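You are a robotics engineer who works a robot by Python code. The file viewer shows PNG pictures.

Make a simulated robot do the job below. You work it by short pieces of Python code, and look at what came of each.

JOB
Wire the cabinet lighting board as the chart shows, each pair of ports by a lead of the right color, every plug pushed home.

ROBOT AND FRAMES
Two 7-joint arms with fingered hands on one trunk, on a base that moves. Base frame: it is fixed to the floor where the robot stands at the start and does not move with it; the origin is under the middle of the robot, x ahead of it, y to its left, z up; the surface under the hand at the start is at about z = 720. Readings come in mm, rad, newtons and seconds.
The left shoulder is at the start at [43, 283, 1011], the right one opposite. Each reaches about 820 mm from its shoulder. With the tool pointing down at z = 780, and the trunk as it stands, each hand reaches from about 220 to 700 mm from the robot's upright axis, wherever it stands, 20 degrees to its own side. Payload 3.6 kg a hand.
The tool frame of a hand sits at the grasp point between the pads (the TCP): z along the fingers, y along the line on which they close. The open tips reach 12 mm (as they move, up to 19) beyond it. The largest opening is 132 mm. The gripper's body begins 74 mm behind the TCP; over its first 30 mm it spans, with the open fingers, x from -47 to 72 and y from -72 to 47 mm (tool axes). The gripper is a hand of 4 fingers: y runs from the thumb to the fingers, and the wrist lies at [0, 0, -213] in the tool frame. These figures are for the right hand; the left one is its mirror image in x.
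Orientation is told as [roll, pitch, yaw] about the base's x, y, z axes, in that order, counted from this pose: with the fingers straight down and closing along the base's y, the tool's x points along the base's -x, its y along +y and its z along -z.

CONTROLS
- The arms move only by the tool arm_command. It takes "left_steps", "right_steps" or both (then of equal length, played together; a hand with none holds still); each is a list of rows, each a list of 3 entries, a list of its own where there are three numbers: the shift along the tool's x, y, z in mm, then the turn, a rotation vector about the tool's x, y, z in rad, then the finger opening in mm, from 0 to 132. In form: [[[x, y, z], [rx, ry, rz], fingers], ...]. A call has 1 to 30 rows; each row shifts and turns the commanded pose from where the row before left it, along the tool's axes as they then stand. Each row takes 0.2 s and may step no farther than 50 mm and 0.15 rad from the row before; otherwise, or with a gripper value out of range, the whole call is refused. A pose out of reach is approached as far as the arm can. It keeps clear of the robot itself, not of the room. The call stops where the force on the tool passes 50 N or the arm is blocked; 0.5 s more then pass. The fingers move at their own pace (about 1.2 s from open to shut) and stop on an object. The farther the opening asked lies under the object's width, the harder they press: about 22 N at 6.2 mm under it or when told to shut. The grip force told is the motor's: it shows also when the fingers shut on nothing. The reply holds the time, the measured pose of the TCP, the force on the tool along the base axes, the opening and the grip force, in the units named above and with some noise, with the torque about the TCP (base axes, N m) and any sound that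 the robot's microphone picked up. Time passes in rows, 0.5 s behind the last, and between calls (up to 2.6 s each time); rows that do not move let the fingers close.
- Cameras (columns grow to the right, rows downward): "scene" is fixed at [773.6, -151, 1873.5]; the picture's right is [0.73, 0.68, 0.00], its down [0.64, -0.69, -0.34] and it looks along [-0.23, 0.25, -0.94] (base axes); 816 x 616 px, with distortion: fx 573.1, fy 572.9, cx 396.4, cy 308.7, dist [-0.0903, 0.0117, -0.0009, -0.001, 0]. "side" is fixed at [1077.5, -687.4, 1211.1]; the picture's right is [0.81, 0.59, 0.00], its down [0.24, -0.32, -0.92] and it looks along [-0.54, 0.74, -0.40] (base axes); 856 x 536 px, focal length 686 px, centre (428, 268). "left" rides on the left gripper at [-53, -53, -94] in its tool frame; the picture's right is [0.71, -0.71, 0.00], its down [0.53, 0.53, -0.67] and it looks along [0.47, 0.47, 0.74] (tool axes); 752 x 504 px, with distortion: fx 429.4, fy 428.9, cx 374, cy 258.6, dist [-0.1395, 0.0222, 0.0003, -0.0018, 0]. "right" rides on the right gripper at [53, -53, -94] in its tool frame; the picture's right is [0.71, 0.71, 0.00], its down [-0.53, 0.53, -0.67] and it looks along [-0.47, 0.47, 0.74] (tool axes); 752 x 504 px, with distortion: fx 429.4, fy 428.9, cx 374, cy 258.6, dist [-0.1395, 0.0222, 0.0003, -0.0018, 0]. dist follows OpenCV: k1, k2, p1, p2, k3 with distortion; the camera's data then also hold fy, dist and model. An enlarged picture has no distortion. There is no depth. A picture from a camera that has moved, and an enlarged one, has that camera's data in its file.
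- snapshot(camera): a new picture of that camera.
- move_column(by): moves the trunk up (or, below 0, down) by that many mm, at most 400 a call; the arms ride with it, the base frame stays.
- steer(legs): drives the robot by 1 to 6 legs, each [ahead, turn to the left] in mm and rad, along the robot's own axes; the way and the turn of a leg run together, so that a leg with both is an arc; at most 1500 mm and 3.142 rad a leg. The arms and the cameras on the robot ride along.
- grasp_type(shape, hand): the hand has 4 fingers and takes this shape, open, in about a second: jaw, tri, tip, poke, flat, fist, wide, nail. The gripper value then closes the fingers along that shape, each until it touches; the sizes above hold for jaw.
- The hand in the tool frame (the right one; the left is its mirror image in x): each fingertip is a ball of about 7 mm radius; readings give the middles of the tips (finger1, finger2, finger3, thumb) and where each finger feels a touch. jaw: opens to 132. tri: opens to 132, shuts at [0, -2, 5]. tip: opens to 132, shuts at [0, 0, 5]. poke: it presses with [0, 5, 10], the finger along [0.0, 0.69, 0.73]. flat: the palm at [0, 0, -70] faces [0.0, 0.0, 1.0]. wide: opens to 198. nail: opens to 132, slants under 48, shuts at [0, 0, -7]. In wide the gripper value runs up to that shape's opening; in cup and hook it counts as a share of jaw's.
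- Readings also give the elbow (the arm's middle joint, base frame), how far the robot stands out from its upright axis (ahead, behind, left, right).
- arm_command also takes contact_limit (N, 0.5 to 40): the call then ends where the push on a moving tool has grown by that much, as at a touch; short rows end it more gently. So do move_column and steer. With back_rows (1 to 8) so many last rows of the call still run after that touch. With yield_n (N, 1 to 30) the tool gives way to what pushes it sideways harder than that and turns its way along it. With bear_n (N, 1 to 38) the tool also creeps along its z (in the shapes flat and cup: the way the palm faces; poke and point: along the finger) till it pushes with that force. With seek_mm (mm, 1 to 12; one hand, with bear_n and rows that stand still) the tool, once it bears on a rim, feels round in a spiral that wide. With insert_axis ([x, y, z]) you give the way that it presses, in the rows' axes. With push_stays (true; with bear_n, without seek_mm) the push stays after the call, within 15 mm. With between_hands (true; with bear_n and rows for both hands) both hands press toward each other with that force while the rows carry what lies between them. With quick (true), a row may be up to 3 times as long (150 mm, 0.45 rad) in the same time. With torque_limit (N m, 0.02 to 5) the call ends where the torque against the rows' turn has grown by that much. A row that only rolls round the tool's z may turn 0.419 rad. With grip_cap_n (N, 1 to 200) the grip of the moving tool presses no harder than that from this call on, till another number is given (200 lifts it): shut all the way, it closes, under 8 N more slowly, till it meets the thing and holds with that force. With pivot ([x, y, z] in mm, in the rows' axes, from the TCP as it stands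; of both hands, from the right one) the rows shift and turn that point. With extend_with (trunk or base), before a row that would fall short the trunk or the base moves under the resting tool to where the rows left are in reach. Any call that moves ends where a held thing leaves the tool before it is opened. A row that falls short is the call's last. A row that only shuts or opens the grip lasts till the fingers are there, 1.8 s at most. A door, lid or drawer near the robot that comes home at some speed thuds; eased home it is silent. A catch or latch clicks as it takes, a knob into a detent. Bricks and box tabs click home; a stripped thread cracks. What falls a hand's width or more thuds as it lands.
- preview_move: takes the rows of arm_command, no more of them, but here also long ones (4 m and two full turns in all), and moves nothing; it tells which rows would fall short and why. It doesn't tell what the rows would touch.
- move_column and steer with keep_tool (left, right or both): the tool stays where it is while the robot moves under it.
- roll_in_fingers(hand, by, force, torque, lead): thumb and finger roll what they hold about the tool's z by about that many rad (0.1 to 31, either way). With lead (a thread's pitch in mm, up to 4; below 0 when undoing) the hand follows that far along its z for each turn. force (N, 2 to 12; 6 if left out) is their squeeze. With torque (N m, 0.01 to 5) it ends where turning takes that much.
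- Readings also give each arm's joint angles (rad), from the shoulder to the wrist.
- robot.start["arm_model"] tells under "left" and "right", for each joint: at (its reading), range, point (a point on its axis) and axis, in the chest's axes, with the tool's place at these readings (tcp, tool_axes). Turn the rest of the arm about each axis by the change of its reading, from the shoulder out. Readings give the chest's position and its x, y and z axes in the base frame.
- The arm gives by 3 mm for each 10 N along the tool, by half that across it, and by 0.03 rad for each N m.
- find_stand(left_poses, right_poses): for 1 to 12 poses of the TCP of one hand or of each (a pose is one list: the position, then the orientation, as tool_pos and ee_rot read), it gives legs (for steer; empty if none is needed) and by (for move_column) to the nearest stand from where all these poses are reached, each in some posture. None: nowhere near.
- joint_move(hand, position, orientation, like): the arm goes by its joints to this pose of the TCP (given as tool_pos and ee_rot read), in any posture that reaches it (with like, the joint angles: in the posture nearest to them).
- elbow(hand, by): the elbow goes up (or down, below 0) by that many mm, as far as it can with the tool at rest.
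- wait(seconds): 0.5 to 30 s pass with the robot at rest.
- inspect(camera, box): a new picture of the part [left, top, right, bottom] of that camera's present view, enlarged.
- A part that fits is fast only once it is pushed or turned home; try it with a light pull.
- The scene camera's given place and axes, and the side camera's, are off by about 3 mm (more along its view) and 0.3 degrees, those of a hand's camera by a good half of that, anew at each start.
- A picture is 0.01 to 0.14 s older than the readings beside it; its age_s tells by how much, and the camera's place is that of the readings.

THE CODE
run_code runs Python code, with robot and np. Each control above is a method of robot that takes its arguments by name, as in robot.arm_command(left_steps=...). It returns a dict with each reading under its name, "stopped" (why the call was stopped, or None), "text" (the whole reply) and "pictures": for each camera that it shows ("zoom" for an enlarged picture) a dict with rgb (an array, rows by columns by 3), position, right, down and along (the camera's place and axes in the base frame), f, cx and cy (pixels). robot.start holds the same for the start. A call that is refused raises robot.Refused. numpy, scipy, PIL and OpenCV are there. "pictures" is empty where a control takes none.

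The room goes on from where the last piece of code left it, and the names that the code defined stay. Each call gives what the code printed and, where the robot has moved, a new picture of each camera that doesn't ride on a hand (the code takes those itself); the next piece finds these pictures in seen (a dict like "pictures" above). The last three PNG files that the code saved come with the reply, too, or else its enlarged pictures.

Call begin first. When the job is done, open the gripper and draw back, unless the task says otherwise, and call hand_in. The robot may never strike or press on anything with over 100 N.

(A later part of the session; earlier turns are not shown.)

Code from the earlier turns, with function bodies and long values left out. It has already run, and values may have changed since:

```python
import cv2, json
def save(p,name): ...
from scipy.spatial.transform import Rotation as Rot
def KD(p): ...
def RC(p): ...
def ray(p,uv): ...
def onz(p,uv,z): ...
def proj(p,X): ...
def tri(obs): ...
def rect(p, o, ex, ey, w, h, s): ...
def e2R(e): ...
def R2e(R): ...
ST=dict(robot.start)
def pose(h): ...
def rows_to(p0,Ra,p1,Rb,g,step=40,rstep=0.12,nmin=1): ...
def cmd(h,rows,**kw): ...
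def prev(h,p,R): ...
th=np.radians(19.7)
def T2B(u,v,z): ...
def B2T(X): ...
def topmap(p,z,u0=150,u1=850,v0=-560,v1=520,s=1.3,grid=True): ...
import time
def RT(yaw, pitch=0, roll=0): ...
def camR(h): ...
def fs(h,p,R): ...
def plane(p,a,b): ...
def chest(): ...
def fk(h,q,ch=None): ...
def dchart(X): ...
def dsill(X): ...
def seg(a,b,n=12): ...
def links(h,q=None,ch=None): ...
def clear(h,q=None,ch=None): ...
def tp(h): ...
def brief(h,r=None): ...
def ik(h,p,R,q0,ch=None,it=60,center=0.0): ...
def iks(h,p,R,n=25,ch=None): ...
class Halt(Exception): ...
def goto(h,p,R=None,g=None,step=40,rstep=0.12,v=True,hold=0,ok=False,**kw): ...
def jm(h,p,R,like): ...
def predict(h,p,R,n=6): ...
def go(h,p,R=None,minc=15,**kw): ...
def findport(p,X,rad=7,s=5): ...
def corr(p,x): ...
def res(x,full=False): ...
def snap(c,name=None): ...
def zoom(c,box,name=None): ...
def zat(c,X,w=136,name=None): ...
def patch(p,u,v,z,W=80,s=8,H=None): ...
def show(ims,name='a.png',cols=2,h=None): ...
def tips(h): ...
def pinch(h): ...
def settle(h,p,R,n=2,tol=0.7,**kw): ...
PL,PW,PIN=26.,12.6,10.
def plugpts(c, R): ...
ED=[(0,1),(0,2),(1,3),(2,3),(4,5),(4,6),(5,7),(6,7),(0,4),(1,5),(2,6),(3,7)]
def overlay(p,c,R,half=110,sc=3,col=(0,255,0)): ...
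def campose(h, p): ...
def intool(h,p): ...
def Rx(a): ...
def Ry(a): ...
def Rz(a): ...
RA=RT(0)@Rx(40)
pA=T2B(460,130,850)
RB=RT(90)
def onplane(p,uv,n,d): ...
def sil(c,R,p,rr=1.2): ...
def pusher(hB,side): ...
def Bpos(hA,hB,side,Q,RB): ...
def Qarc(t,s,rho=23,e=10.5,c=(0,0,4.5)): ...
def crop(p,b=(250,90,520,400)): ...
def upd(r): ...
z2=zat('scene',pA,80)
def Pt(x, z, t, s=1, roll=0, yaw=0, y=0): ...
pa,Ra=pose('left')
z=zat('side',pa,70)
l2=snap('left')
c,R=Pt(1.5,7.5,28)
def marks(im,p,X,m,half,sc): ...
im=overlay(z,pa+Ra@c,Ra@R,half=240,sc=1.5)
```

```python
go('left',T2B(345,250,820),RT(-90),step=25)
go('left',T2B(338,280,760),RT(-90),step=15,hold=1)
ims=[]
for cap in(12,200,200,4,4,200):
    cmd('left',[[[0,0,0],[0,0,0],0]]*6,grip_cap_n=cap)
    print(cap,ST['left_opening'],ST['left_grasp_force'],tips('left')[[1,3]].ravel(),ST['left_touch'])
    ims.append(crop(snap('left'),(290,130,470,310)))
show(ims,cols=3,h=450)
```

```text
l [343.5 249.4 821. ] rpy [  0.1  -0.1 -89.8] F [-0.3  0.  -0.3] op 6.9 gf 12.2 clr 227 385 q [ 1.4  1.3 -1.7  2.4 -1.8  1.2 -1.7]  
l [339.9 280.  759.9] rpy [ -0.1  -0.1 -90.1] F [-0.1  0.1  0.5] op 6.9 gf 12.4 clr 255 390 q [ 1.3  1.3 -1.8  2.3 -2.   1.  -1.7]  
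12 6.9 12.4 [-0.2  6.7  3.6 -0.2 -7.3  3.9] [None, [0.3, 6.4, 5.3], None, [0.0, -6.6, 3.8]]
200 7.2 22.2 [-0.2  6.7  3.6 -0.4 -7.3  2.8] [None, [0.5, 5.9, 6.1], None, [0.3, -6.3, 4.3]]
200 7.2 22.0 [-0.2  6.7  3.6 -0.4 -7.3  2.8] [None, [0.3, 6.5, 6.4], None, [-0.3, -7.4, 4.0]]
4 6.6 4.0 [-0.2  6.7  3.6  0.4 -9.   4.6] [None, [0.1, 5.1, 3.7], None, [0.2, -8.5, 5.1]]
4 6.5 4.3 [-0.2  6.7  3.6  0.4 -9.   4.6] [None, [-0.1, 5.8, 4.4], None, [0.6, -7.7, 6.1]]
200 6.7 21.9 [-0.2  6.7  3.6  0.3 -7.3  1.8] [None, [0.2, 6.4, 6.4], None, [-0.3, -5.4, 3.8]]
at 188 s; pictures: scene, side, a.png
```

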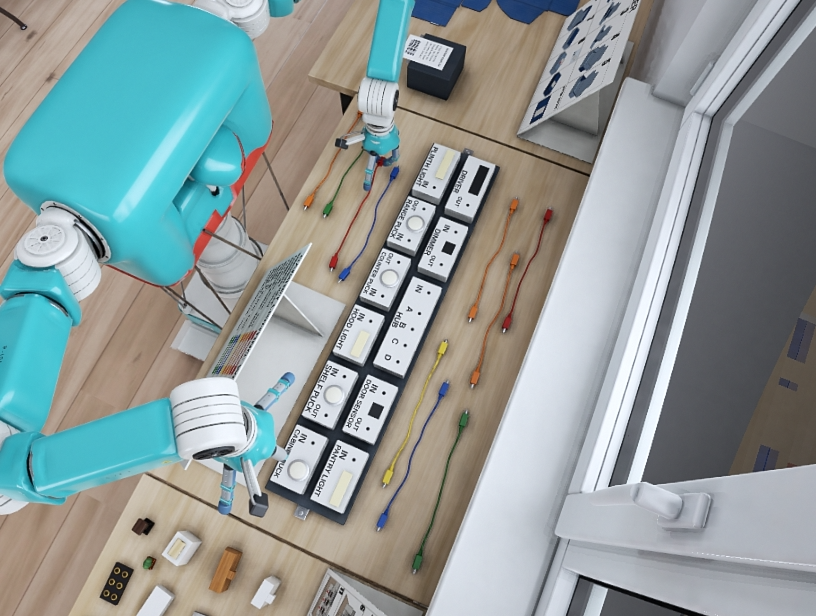

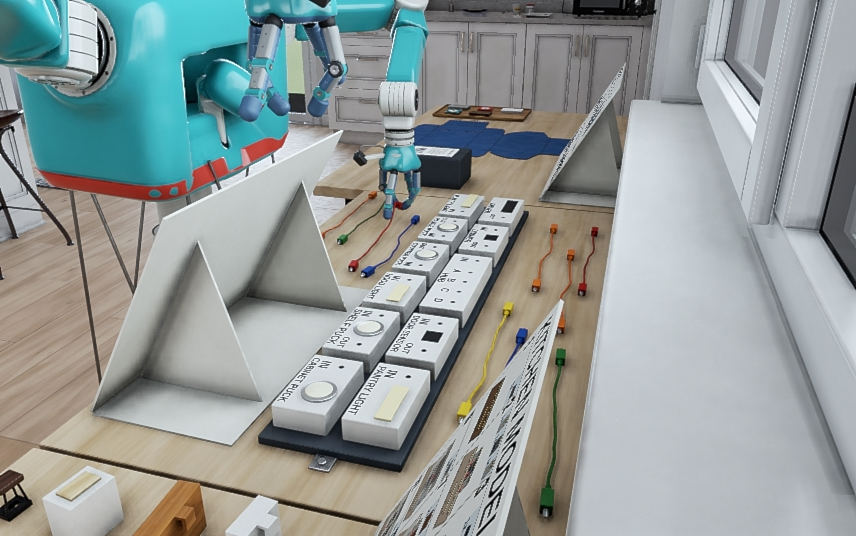

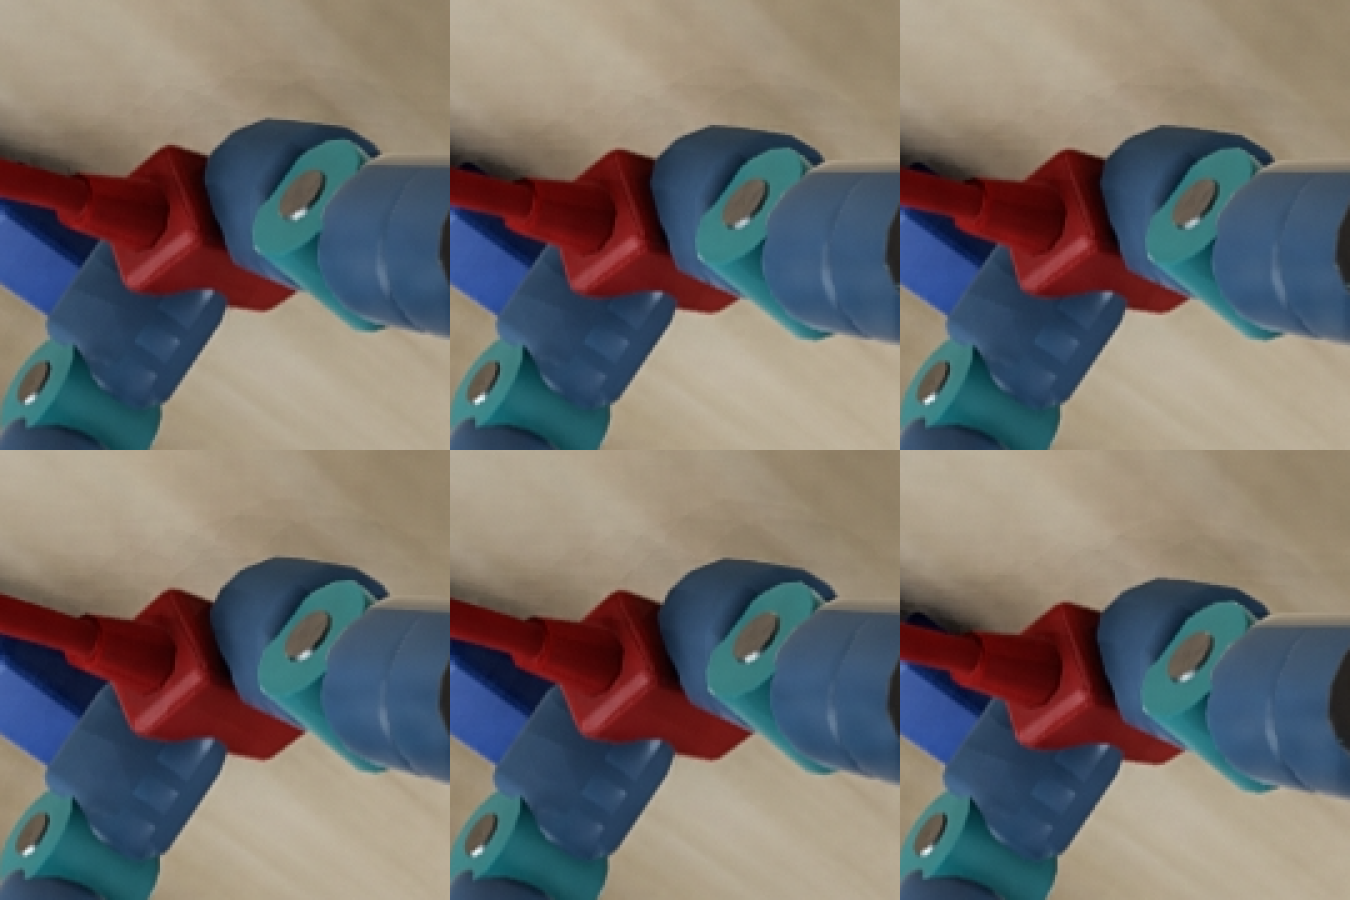

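```python
from scipy.optimize import minimize
def cmask(rgb,col):
    hsv=cv2.cvtColor(cv2.GaussianBlur(rgb,(3,3),0.6),cv2.COLOR_RGB2HSV).astype(int);H,S,Vv=hsv[...,0],hsv[...,1],hsv[...,2]
    if col=='red': m=((H<6)|(H>170))&(S>110)&(Vv>35)
    if col=='orange': m=(H>=6)&(H<=18)&(S>150)&(Vv>60)
    if col=='yellow': m=(H>=21)&(H<=34)&(S>135)&(Vv>60)
    if col=='green': m=(H>=50)&(H<=80)&(S>80)&(Vv>25)
    if col=='blue': m=(H>=109)&(H<=122)&(S>150)&(Vv>35)
    return m
def fmask(rgb):
    hsv=cv2.cvtColor(cv2.GaussianBlur(rgb,(3,3),0.6),cv2.COLOR_RGB2HSV).astype(int);H,S,Vv=hsv[...,0],hsv[...,1],hsv[...,2]
    return (H>=82)&(H<=116)&(S>55)
_s=np.array([[np.cos(a)*np.cos(b),np.sin(a)*np.cos(b),np.sin(b)] for a in np.arange(8)*np.pi/4 for b in(-0.9,0,0.9)]+[[0,0,1],[0,0,-1]])
def mkmodel():
    global BODY,REL
    rr=1.3
    box=np.array([[a*(PL/2-rr),b*(PW/2-rr),d*(PW/2-rr)] for a in(-1,1) for b in(-1,1) for d in(-1,1)])
    BODY=np.array([b+rr*s for b in box for s in _s if (s*np.sign(b)>=-1e-6).all()])
    an=np.arange(10)*np.pi/5
    REL=np.r_[np.c_[np.full(10,-PL/2),3.9*np.cos(an),3.9*np.sin(an)],np.c_[np.full(10,-PL/2-9.5),2.7*np.cos(an),2.7*np.sin(an)]]
mkmodel()
class View:
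    def __init__(s,p,col,c0,wf=-0.15,rad=34,extra=None):
        s.p=p; d=np.linalg.norm(c0-p['position']); s.k=5/(p['f']/d); s.N=int(2*rad*5); s.m=proj(p,c0)
        M=np.array([[s.k,0,s.N/2-s.m[0]*s.k],[0,s.k,s.N/2-s.m[1]*s.k]])
        s.im=cv2.warpAffine(p['rgb'],M,(s.N,s.N),flags=cv2.INTER_LINEAR)
        ok=cv2.warpAffine(np.ones(p['rgb'].shape[:2],np.uint8),M,(s.N,s.N))>0
        cm=cmask(s.im,col);fm=cv2.dilate(fmask(s.im).astype(np.uint8),np.ones((3,3),np.uint8))>0
        w=np.where(cm,1.,np.where(fm,wf,-1.))*ok
        s.w=cv2.GaussianBlur(w,(0,0),0.8); s.cs=np.c_[np.zeros(s.N),np.cumsum(s.w,1)]; s.cm=cm
    def px(s,X): return (proj(s.p,X)-s.m)*s.k+s.N/2
    def mask(s,c,R):
        m=np.zeros((s.N,s.N),np.uint8)
        for P in(BODY,REL):
            h=cv2.convexHull(np.round(s.px(c+P@R.T)*16).astype(np.int32)); cv2.fillConvexPoly(m,h,255,cv2.LINE_AA,4)
        return m
    def score(s,c,R): return (s.mask(c,R)*s.w).sum()/255/25
    def draw(s,c,R,sc=1.6):
        im=cv2.resize(s.im,None,fx=sc,fy=sc,interpolation=cv2.INTER_CUBIC); f=lambda x:tuple(np.round(x*sc).astype(int).tolist())
        uv=s.px(plugpts(c,R))
        for a,b in ED: cv2.line(im,f(uv[a]),f(uv[b]),(0,255,255),1,cv2.LINE_AA)
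        a=s.px(np.array([c+R[:,0]*PL/2,c+R[:,0]*(PL/2+PIN),c-R[:,0]*PL/2,c-R[:,0]*(PL/2+9.5)]))
        cv2.line(im,f(a[0]),f(a[1]),(255,0,255),1,cv2.LINE_AA);cv2.line(im,f(a[2]),f(a[3]),(255,0,255),1,cv2.LINE_AA)
        return im
def totool(p,pa,Ra):
    q=dict(p);q['position']=Ra.T@(np.array(p['position'])-pa)
    for k in('right','down','along'): q[k]=Ra.T@np.array(p[k])
    return q
def climb(f,x,st,n=6):
    x=np.array(x,float);st=np.array(st,float);best=f(x)
    rng=np.random.default_rng(1)
    for lev in range(n):
        for it in range(8):
            imp=False
            dirs=[np.eye(len(x))[i]*st for i in range(len(x))]+[rng.normal(size=len(x))*st*0.6 for i in range(len(x))]
            for d in dirs:
                for sg in(1,-1):
                    v=f(x+sg*d)
                    if v>best: best=v;x=x+sg*d;imp=True;break
            if not imp: break
        st=st/1.8
    return x,best
def fitheld(ps,col,s,t0=None,d0=3.):
    # ps: pictures expressed in the tool frame. x=(d along the axis from the pinch, n across, t, y, roll, yaw)
    Vs=[View(p,col,np.array([0,0,4.])) for p in ps]
    def ps_(x):
        _,R=Pt(0,0,x[2],s,x[4],x[5]); t=np.radians(x[2])
        return np.array([0,x[3],4.5])+x[0]*np.array([s*np.cos(t),0,np.sin(t)])+x[1]*np.array([-s*np.sin(t),0,np.cos(t)]),R
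    def f(x):
        c,R=ps_(x); return sum(v.score(c,R) for v in Vs)-2*(x[3]/0.8)**2-1.5*(x[4]/8)**2-1.5*(x[5]/3)**2-0.3*((x[0]-d0)/3)**2-0.5*((x[1]-1)/2)**2
    ts=np.arange(-10,125,10) if t0 is None else t0+np.array([-15,0,15])
    c=sorted([([d,1,t,0,0,0]) for t in ts for d in(d0-3,d0,d0+3)],key=lambda x:-f(np.array(x,float)))[:2]
    x,b=max([climb(f,x0,[1.5,1.5,6,0.7,6,3],5) for x0 in c],key=lambda a:a[1])
    c,R=ps_(x)
    return dict(x=x,c=c,R=R,tip=c+R[:,0]*(PL/2+PIN),score=b,ims=[v.draw(c,R) for v in Vs])
t_=time.time();F=fitheld([intool('left',l2)],'red',1);print(F['x'],F['tip'],F['score'],time.time()-t_)
F2=fitheld([intool('left',l2),totool(z,pa,Ra)],'red',1);print(F2['x'],F2['tip'],F2['score'])
show(F['ims']+F2['ims'],cols=3)
```

```text
[ 0.7  0.1 33.   0.5  3.6  1.9] [19.8  1.2 17.5] 187.93900059219078 0.8274650573730469
[ 2.3  1.  31.9  0.4  2.3 -2.3] [21.  -0.4 18.7] 380.74994170192343
at 188 s; pictures: a.png
```

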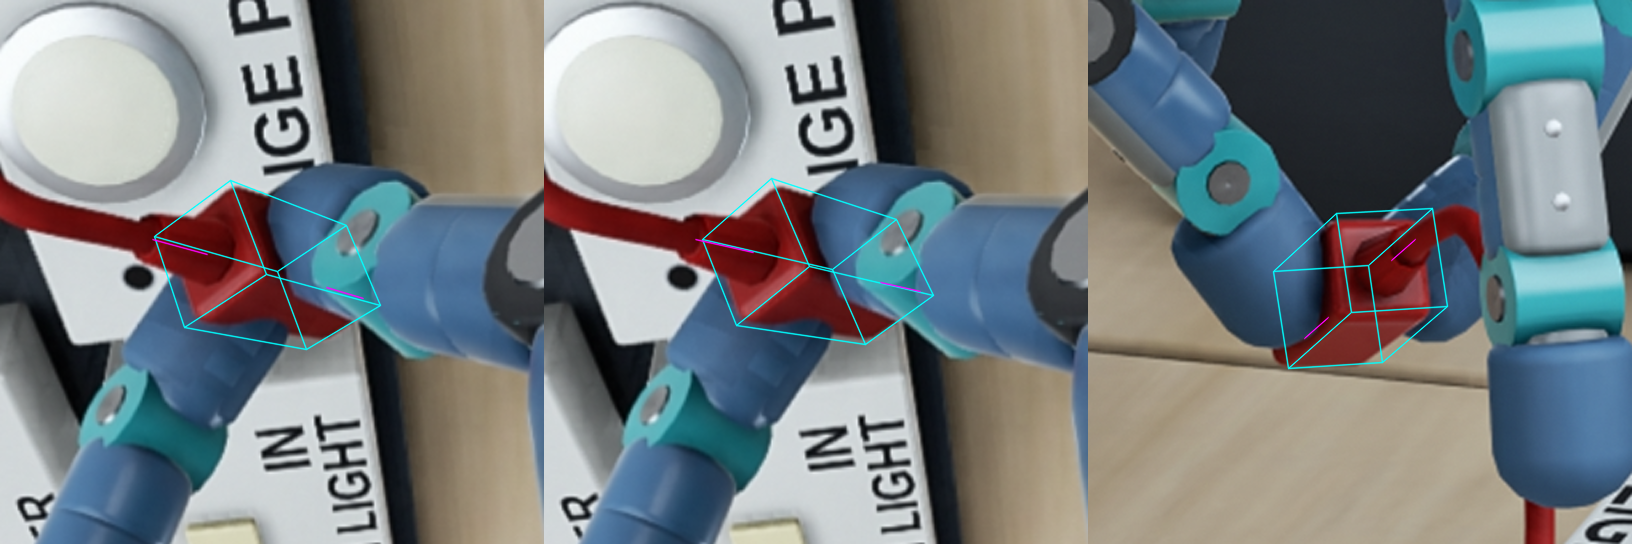

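```python
cmd('left',[[[0,0,0],[0,0,0],0]]*2,grip_cap_n=10)
go('left',T2B(350,230,840),RT(-80),step=25,v=False)
go('left',T2B(440,170,850),RT(-20),step=25,v=False)
pA=T2B(490,150,850); go('left',pA,RA,step=25,hold=1)
go('right',T2B(560,-300,1080),RB,v=False);go('right',T2B(560,-160,920),RB,v=False)
PB=np.array([-93,0,-6.5])-5*np.array([-0.64,0,0.77])
def Bp(Q): 
    pa,Ra=pose('left'); return pa+Ra@np.array(Q,float)-RB@PB
go('right',Bp([32,-60,-5]),RB,step=30)
go('right',Bp([32,0,-3]),RB,step=12,v=False)
cmd('left',[[[0,0,0],[0,0,0],0]]*2,grip_cap_n=4)
ims=[]
def track(t,rho):
    goto('right',Bp(Qarc(t,1,rho)),RB,step=3,hold=1,v=False)
    l2=snap('left');F=fitheld([intool('left',l2)],'red',1)
    print(t,F['x'],int(F['score']),'F',B2T(ST['right_contact_force']),tips('right')[2],ST['left_opening']); ims.append(F['ims'][0])
for t in(25,40,55,70): track(t,19)
show(ims,cols=4,h=420)
```

```text
l [490.5 148.4 851.1] rpy [-40.1  -0.2   0.1] F [-1.  -0.2 -0.4] op 5.4 gf 9.8 clr 233 203 q [ 1.1  1.1 -1.3  1.8 -1.2  0.8 -0.9]  
r [458.4  15.7 883.5] rpy [-0.1  0.1 89.9] F [-0.3 -0.1 -0.1] op 20.4 gf 0.1 clr 67 237 q [ 1.6  0.3 -1.4  1.5  1.6 -1.5 -1.7]  
25 [ 0.5  1.9 34.   0.7  2.8  3.4] 186 F [ 0.3 -0.1  0.2] [-95.5   0.3  -9.3] 6.6
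40 [ 1.1  1.7 31.6  0.7 -1.8  2.2] 202 F [ 0.3 -0.2 -0.5] [-95.5   0.3  -9.3] 6.6
55 [ 1.1  0.7 33.2  0.4  0.8  1.2] 195 F [-1.   1.2  0.3] [-95.5   0.3  -9.3] 6.0
70 [-0.6  2.  51.7  0.3 -0.1  1.2] 189 F [-2.  -0.2  0. ] [-96.1   0.5 -10. ] 5.2
at 206 s; pictures: scene, side, a.png
```

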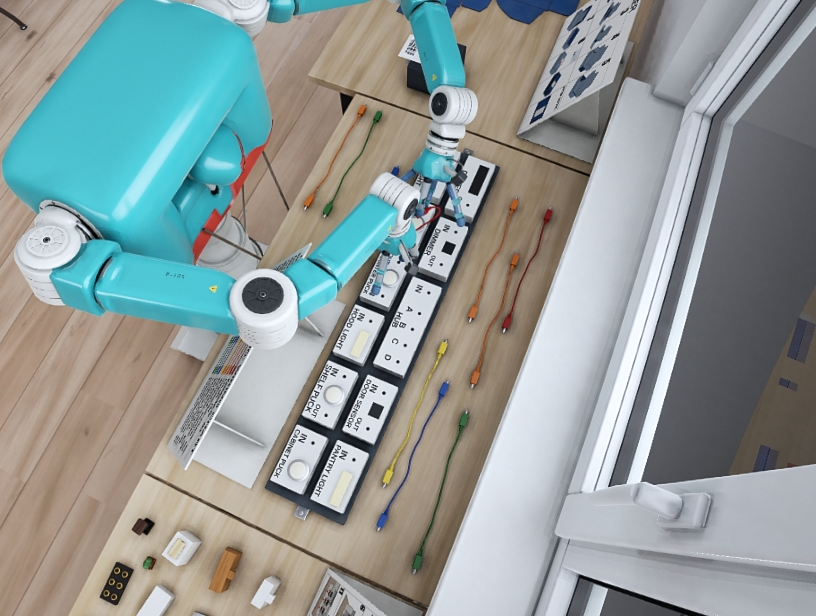

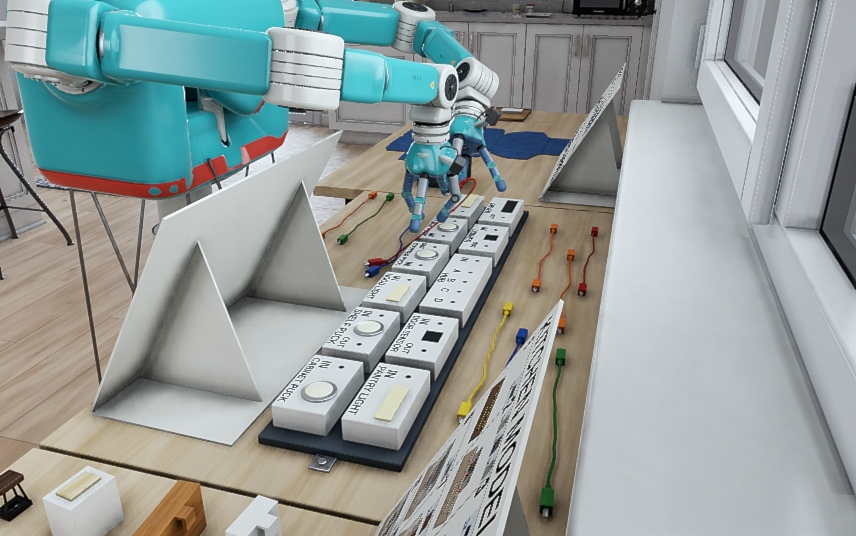

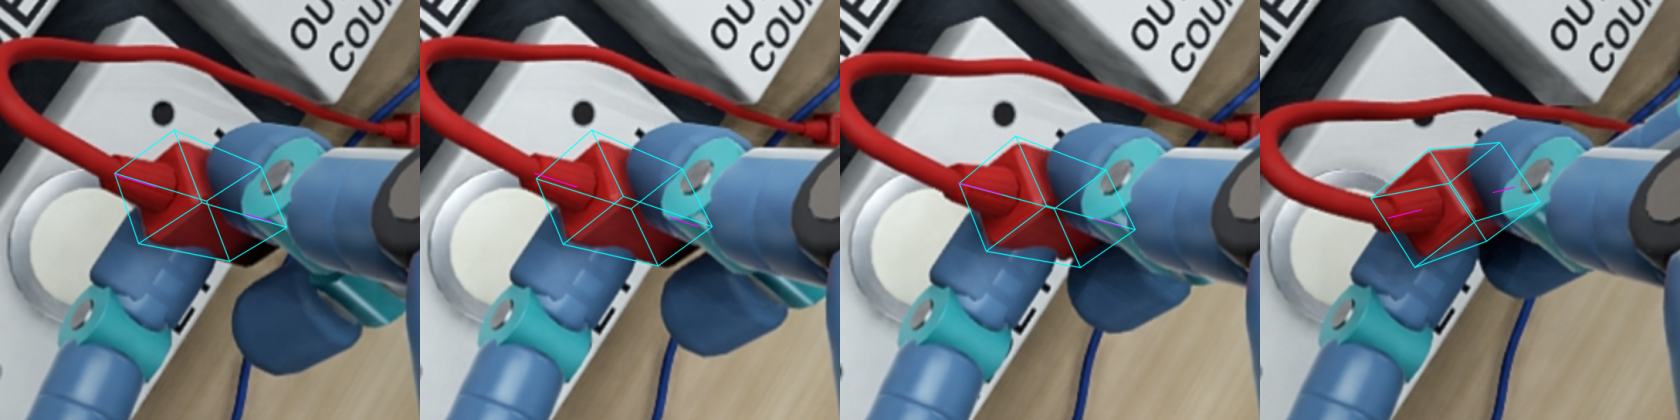

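```python
ims=[]
for t in(82,94,106): track(t,19)
z=zat('side',pA,70);z2=zat('scene',pA,70)
show(ims,cols=4,h=420);show([z,z2],'b.png')
```

```text
82 [-1.8  3.3 76.1  0.2 -2.1 -1.8] 241 F [-0.5  0.3 -0.2] [-96.2   0.8  -8.6] 4.9
94 [-0.3  3.4 82.8  0.1 -2.6 -1.5] 270 F [-1.4 -0.9  0. ] [-97.1  -0.2 -10.3] 4.8
106 [-0.4  4.3 88.2 -0.1 -2.1 -0.2] 296 F [-0.4  0.7 -0.6] [-93.9  -0.5  -7.7] 3.8
at 210 s; pictures: scene, side, a.png, b.png
```

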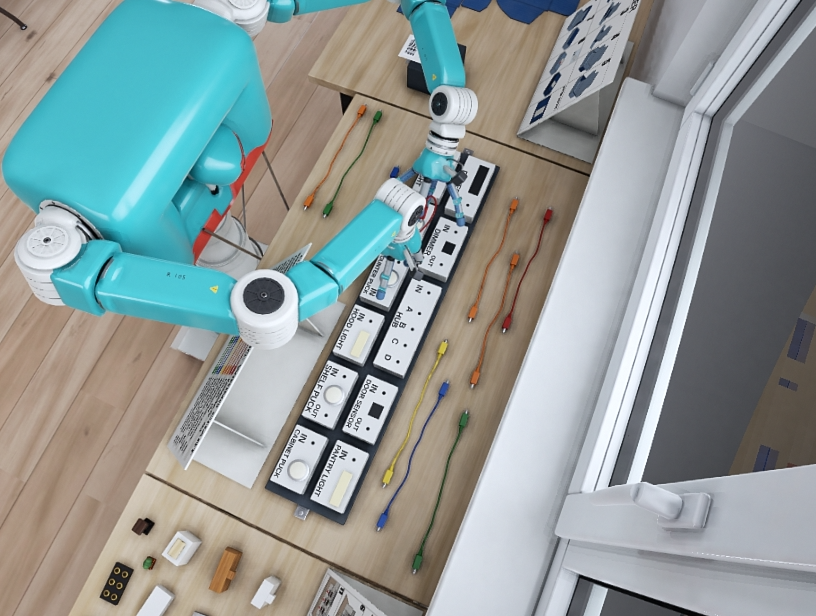

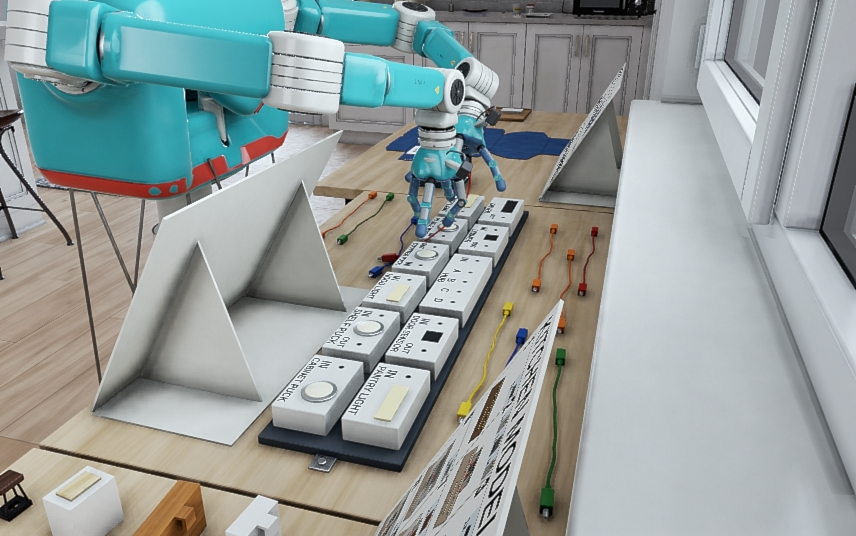

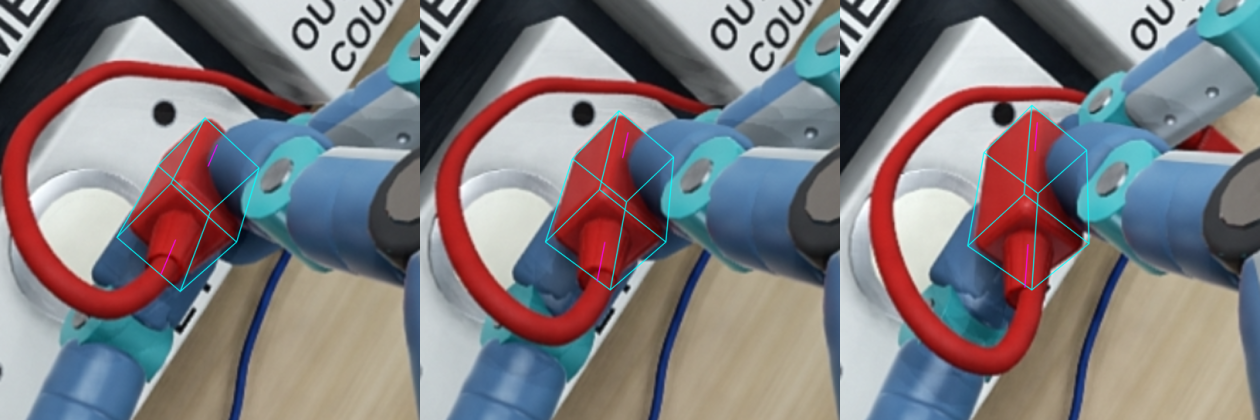

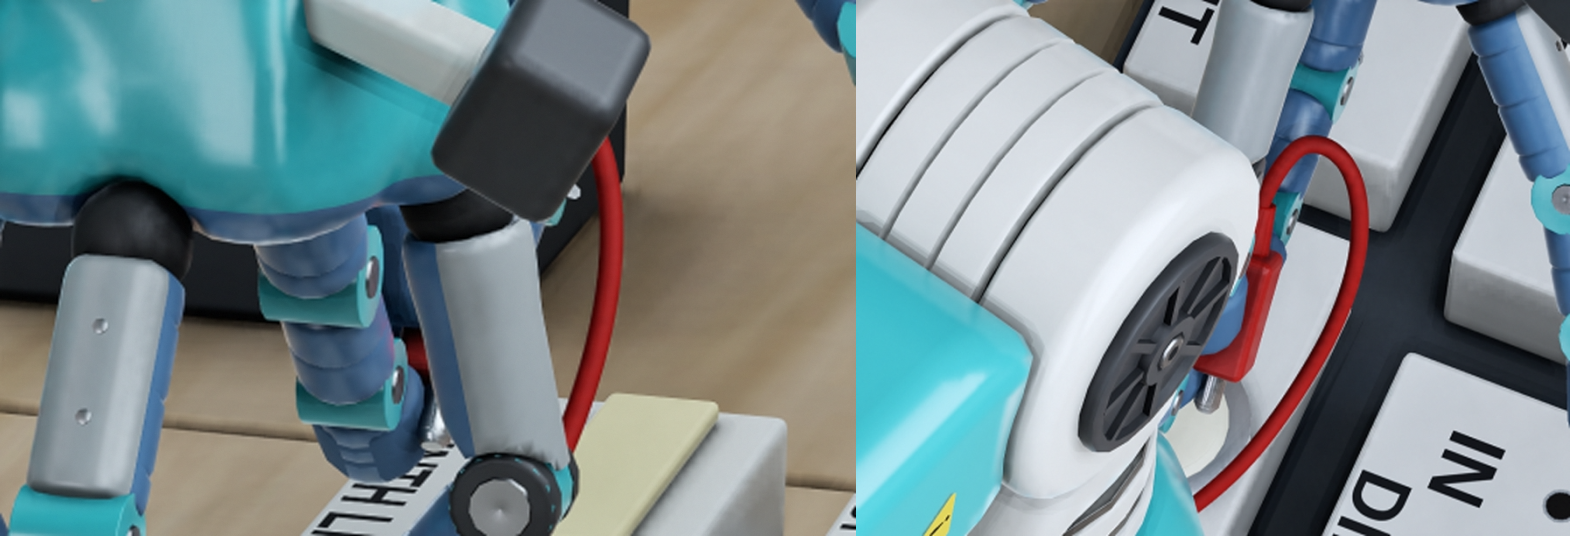

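```python
def held(h,col,s,t0=None,v=True):
    p=snap(h);F=fitheld([intool(h,p)],col,s,t0)
    if v: print('held',F['x'],'tip',F['tip'],int(F['score']),'op',ST[h+'_opening'],tips(h)[[1,3]].ravel())
    return F
cmd('left',[[[0,0,0],[0,0,0],0]]*3,grip_cap_n=8)
F0=held('left','red',1)
goto('right',Bp([25,0,32]),RB,step=4,v=False)
F1=held('left','red',1)
go('right',Bp([30,-60,25]),RB,step=20,v=False)
go('right',T2B(540,-150,900),RB,v=False)
F2=held('left','red',1)
z=zat('side',pA,70);z2=zat('scene',pA,70)
show(F0['ims']+F1['ims']+F2['ims'],cols=4,h=420);show([z,z2],'b.png')
```

```text
held [-0.6  4.  90.  -0.  -1.1 -1.1] tip [-4.  -0.  26.9] 299 op 4.7 [-0.6  8.7  4.7 -0.1 -7.9  3.5]
held [ 0.   3.6 86.   0.2 -2.  -0.9] tip [-2.   0.2 27.7] 282 op 4.7 [-0.6  8.7  4.7 -0.1 -7.9  3.5]
held [-0.   3.6 86.2  0.2 -2.3 -1.1] tip [-2.1  0.2 27.7] 281 op 4.7 [-0.6  8.7  4.7 -0.1 -7.9  3.5]
at 215 s; pictures: scene, side, a.png, b.png
```

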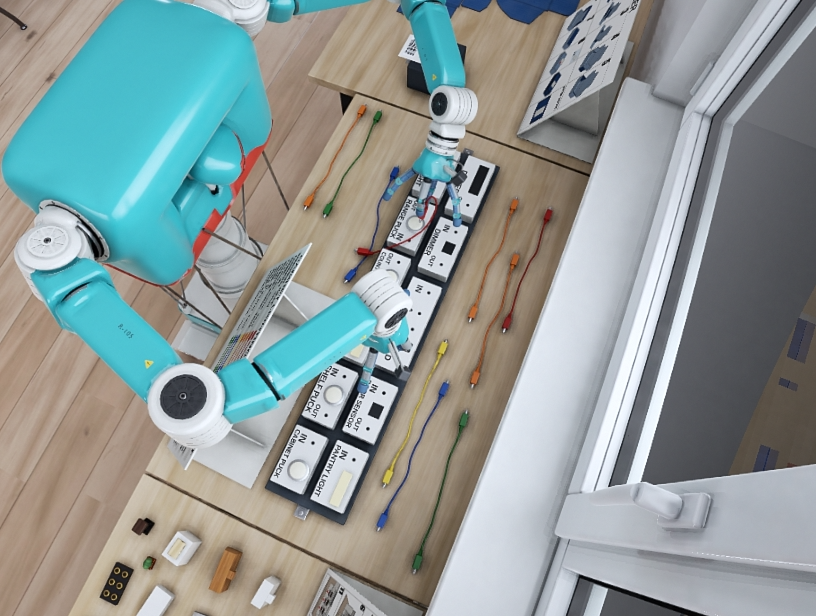

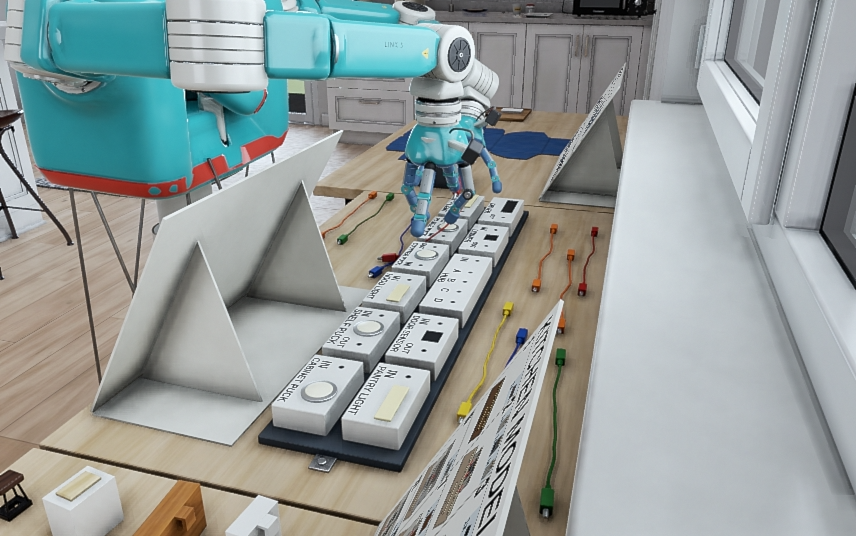

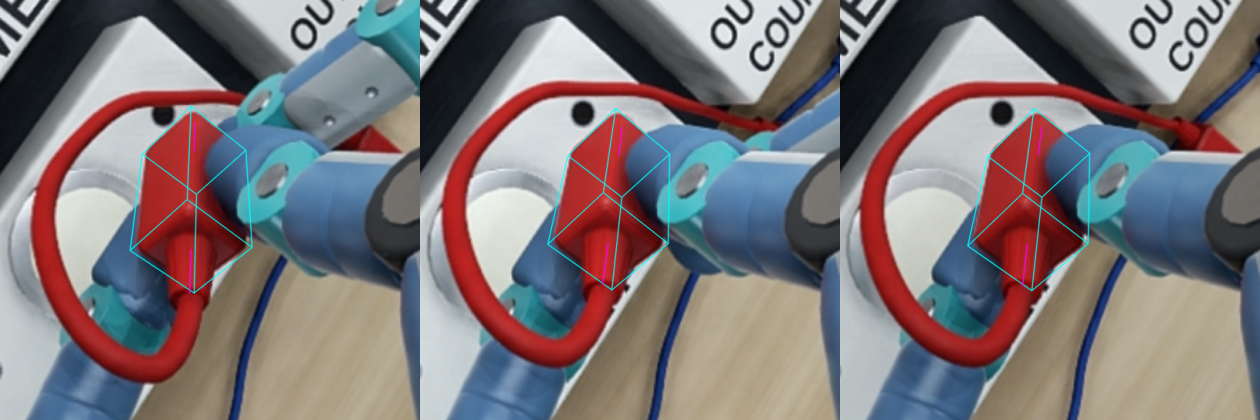

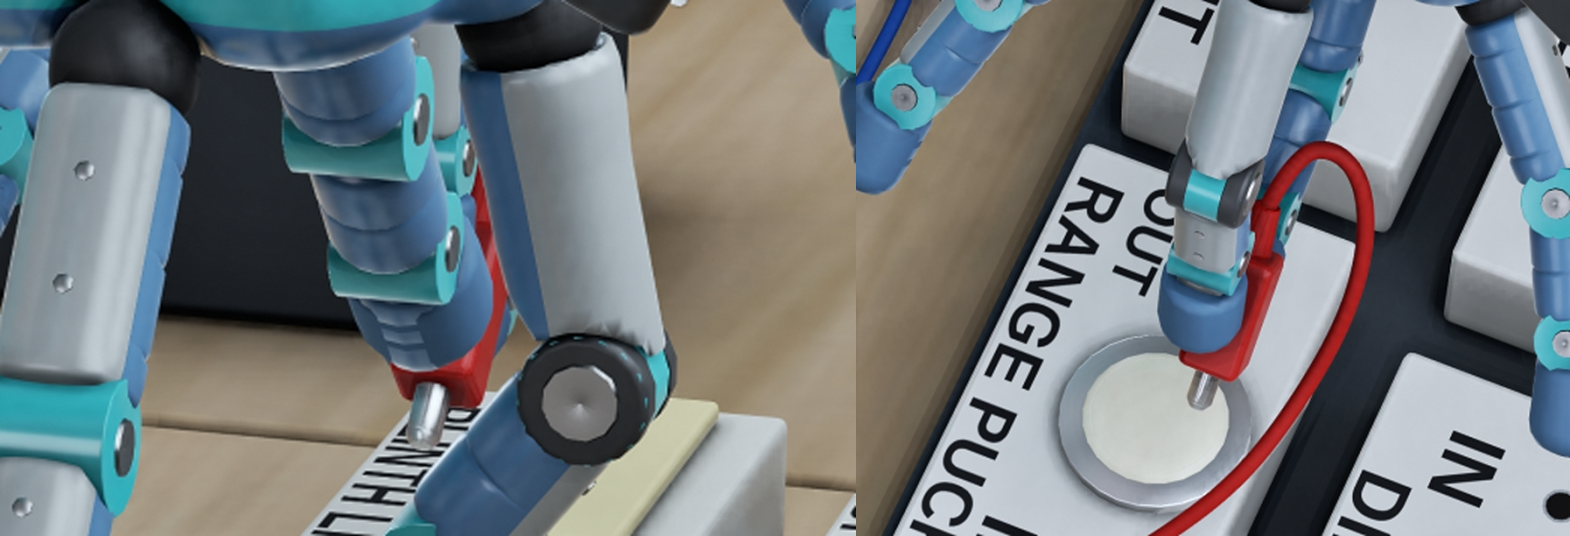

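```python
go('right',T2B(560,-220,1000),RB,step=40,v=False)
go('right',T2B(470,-400,1090),RB,step=40,v=False)
go('left',T2B(450,130,900),RT(0),step=15,rstep=0.08,v=False)
go('left',T2B(440,110,1020),RT(0),step=15,hold=5)
F=held('left','red',1)
pa,Ra=pose('left');z=zat('side',pa+[0,0,-15],60); z2=zat('side',pa+[0,0,-130],380)
F=fitheld([intool('left',snap('left')),totool(z,pa,Ra)],'red',1);print(F['x'],F['tip'])
show(F['ims']+[z2],cols=3)
```

```text
l [ 439.7  110.3 1018.9] rpy [ 0.2  0.2 -0.4] F [0.  0.1 0. ] op 4.5 gf 7.9 clr 148 301 q [ 1.8  0.9 -1.4  1.9 -1.2  1.5 -0.2]  
held [ 0.2  3.5 83.6  0.2 -1.5 -1.1] tip [-0.9  0.1 28. ] 266 op 4.5 [-0.6  8.7  4.7  0.3 -7.8  5.5]
[ 1.7  3.5 84.2  0.7  0.4 -0.1] [-1.   0.7 29.4]
at 225 s; pictures: scene, side, a.png
```

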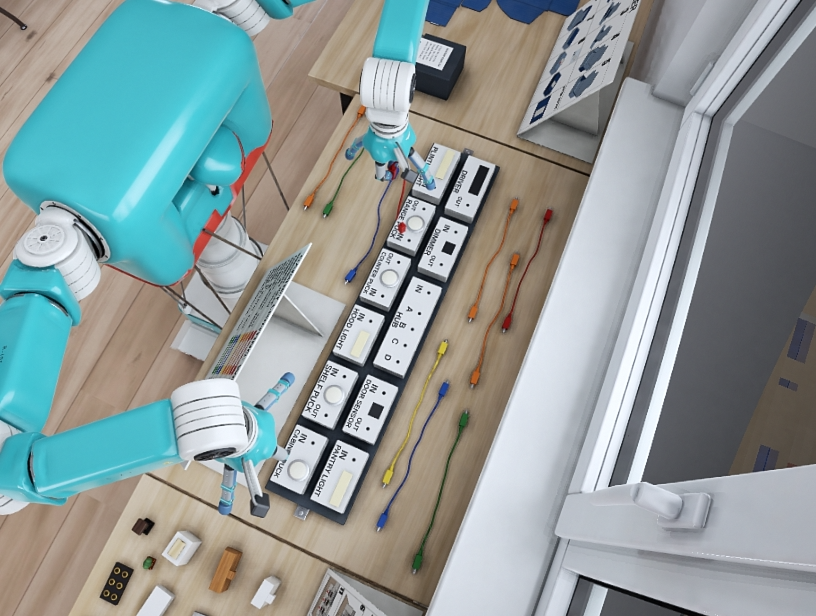

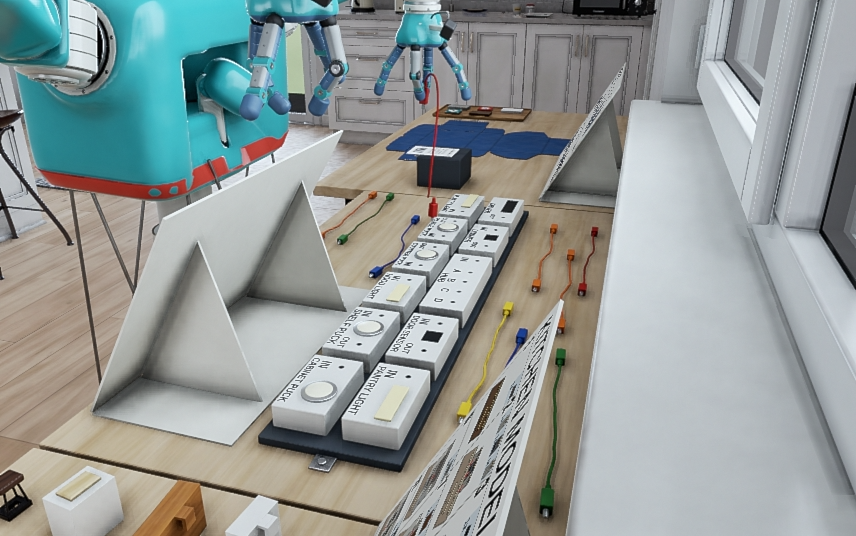

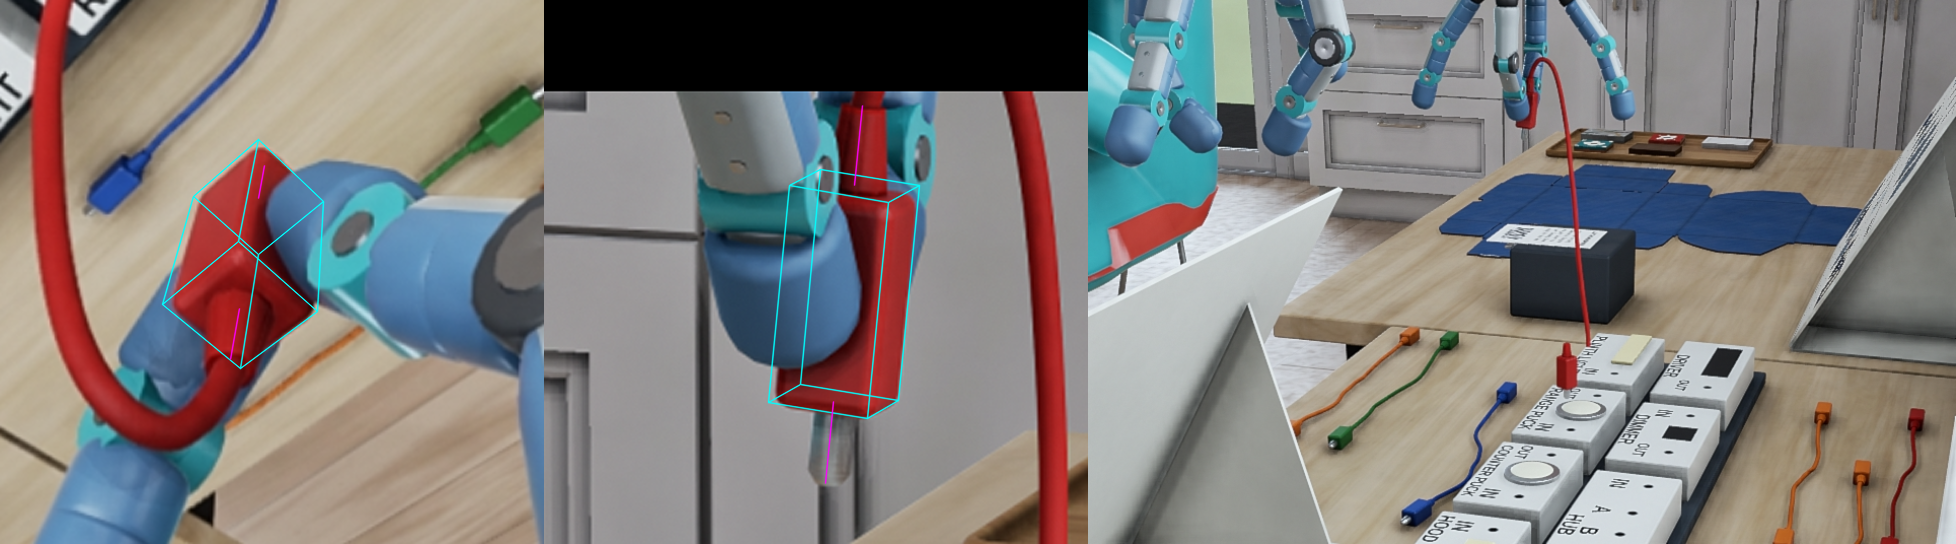

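```python
go('left',T2B(543,173,1015),RT(0),step=8,hold=2)
ims=[]
for i in range(4):
    upd(robot.wait(seconds=2.3))
    ims+=[zat('side',T2B(563,173,800),100),zat('scene',T2B(563,173,800),100)]
show(ims,cols=4,h=300)
```

```text
l [ 543.8  172.6 1016.4] rpy [ 0.   0.1 -0.1] F [-0.2  0.3 -0.4] op 5.6 gf 7.7 clr 248 207 q [ 1.8  0.9 -1.4  1.5 -1.3  1.6 -0.6]
at 241 s; pictures: scene, side, a.png
```

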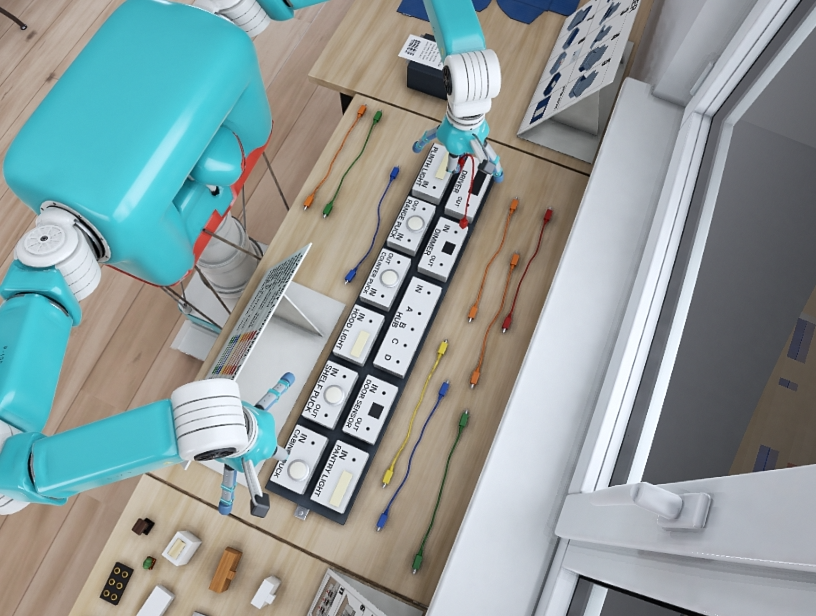

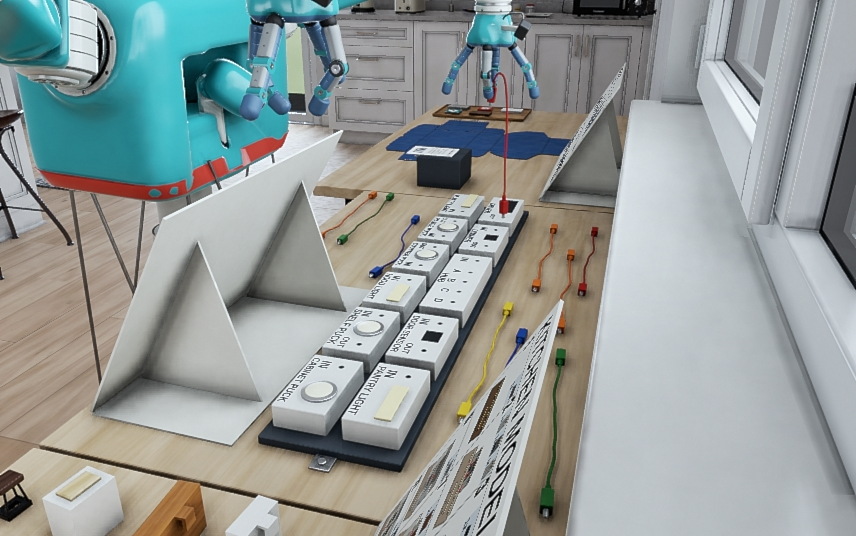

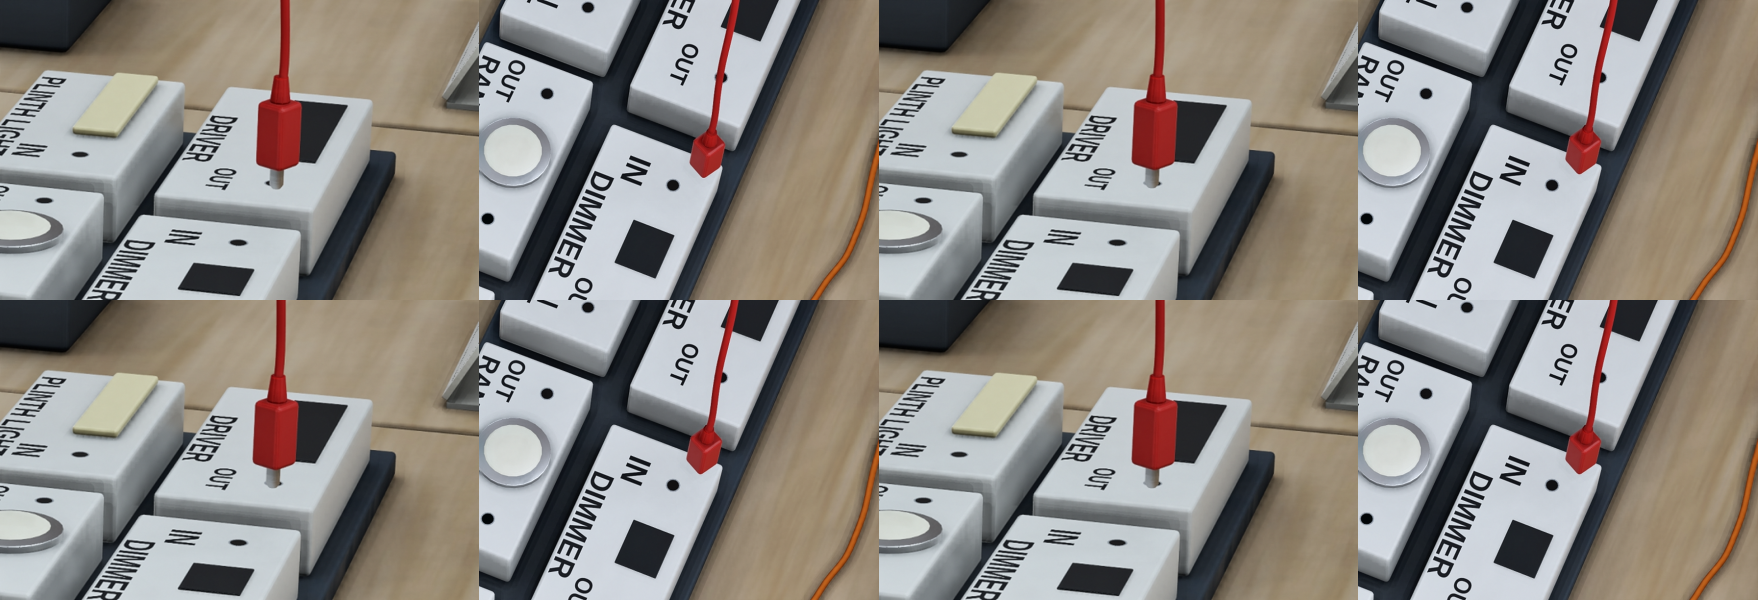

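```python
def Rdown(yaw): # plug pointing down
    return Rot.from_euler('z',th).as_matrix()@Rz(yaw)@Ry(90)
def Rflat(yaw): return Rot.from_euler('z',th).as_matrix()@Rz(yaw)
def fitworld(ps,col,c0,R0s,sp=8,rad=45,prior=0.):
    Vs=[View(p,col,np.array(c0),rad=rad) for p in ps]
    best=None;cands=[]
    for Rr in R0s:
        for d in [(0,0,0)]+[tuple(sp*np.array(x)) for x in np.ndindex(3,3,3) for x in [np.array(x)-1] if sp]:
            c=np.array(c0)+np.array(d); cands.append((sum(v.score(c,Rr) for v in Vs),c,Rr))
    cands.sort(key=lambda a:-a[0])
    for _,cc,Rr in cands[:2]:
        g=lambda x:(cc+x[:3],Rr@Rot.from_rotvec(np.radians(x[3:])).as_matrix())
        f=lambda x:sum(v.score(*g(x)) for v in Vs)-prior*(x[4]**2+x[5]**2)
        x,b=climb(f,np.zeros(6),[3,3,3,15,7,7],7)
        if best is None or b>best[0]: best=(b,)+g(x)
    b,c,R=best
    return dict(c=c,R=R,tip=c+R[:,0]*(PL/2+PIN),score=b,ims=[v.draw(c,R,1.1) for v in Vs],ax=B2T(R[:,0]))
def look(col,c0,R0s,cams=('side','scene'),w=90,**kw):
    ps=[zat(c,c0,w) if c in('side','scene') else snap(c) for c in cams]
    F=fitworld(ps,col,c0,R0s,**kw);F['ps']=ps
    print('plug c',B2T(F['c']),'tip',B2T(F['tip']),'axis',np.round(F['ax']*100),int(F['score'])); return F
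F=look('red',T2B(572,175,808),[Rdown(y) for y in(0,30,60)])
ps=F['ps']
# size check
for pl,pw in[(26,12.6),(26,12),(25,12),(24,12),(25,11.5),(25,12.5)]:
    PL,PW=pl,pw;mkmodel();G=fitworld(ps,'red',F['c'],[F['R']],sp=0);print(pl,pw,G['score'],B2T(G['c']))
PL,PW=25.,12.;mkmodel()
show(F['ims'])
```

```text
plug c [575.7 175.1 808.7] tip [575.6 175.7 785.7] axis [  -1.    3. -100.] 801
26 12.6 800.589867545663 [575.7 175.2 808.6]
26 12 803.9433003363242 [575.7 175.1 808.5]
25 12 803.8842097939581 [575.7 175.3 808.2]
24 12 793.0821423698355 [575.7 175.2 808.3]
25 11.5 782.4342996049131 [575.6 175.2 808.3]
25 12.5 806.467853466142 [575.7 175.3 808.3]
at 241 s; pictures: a.png
```

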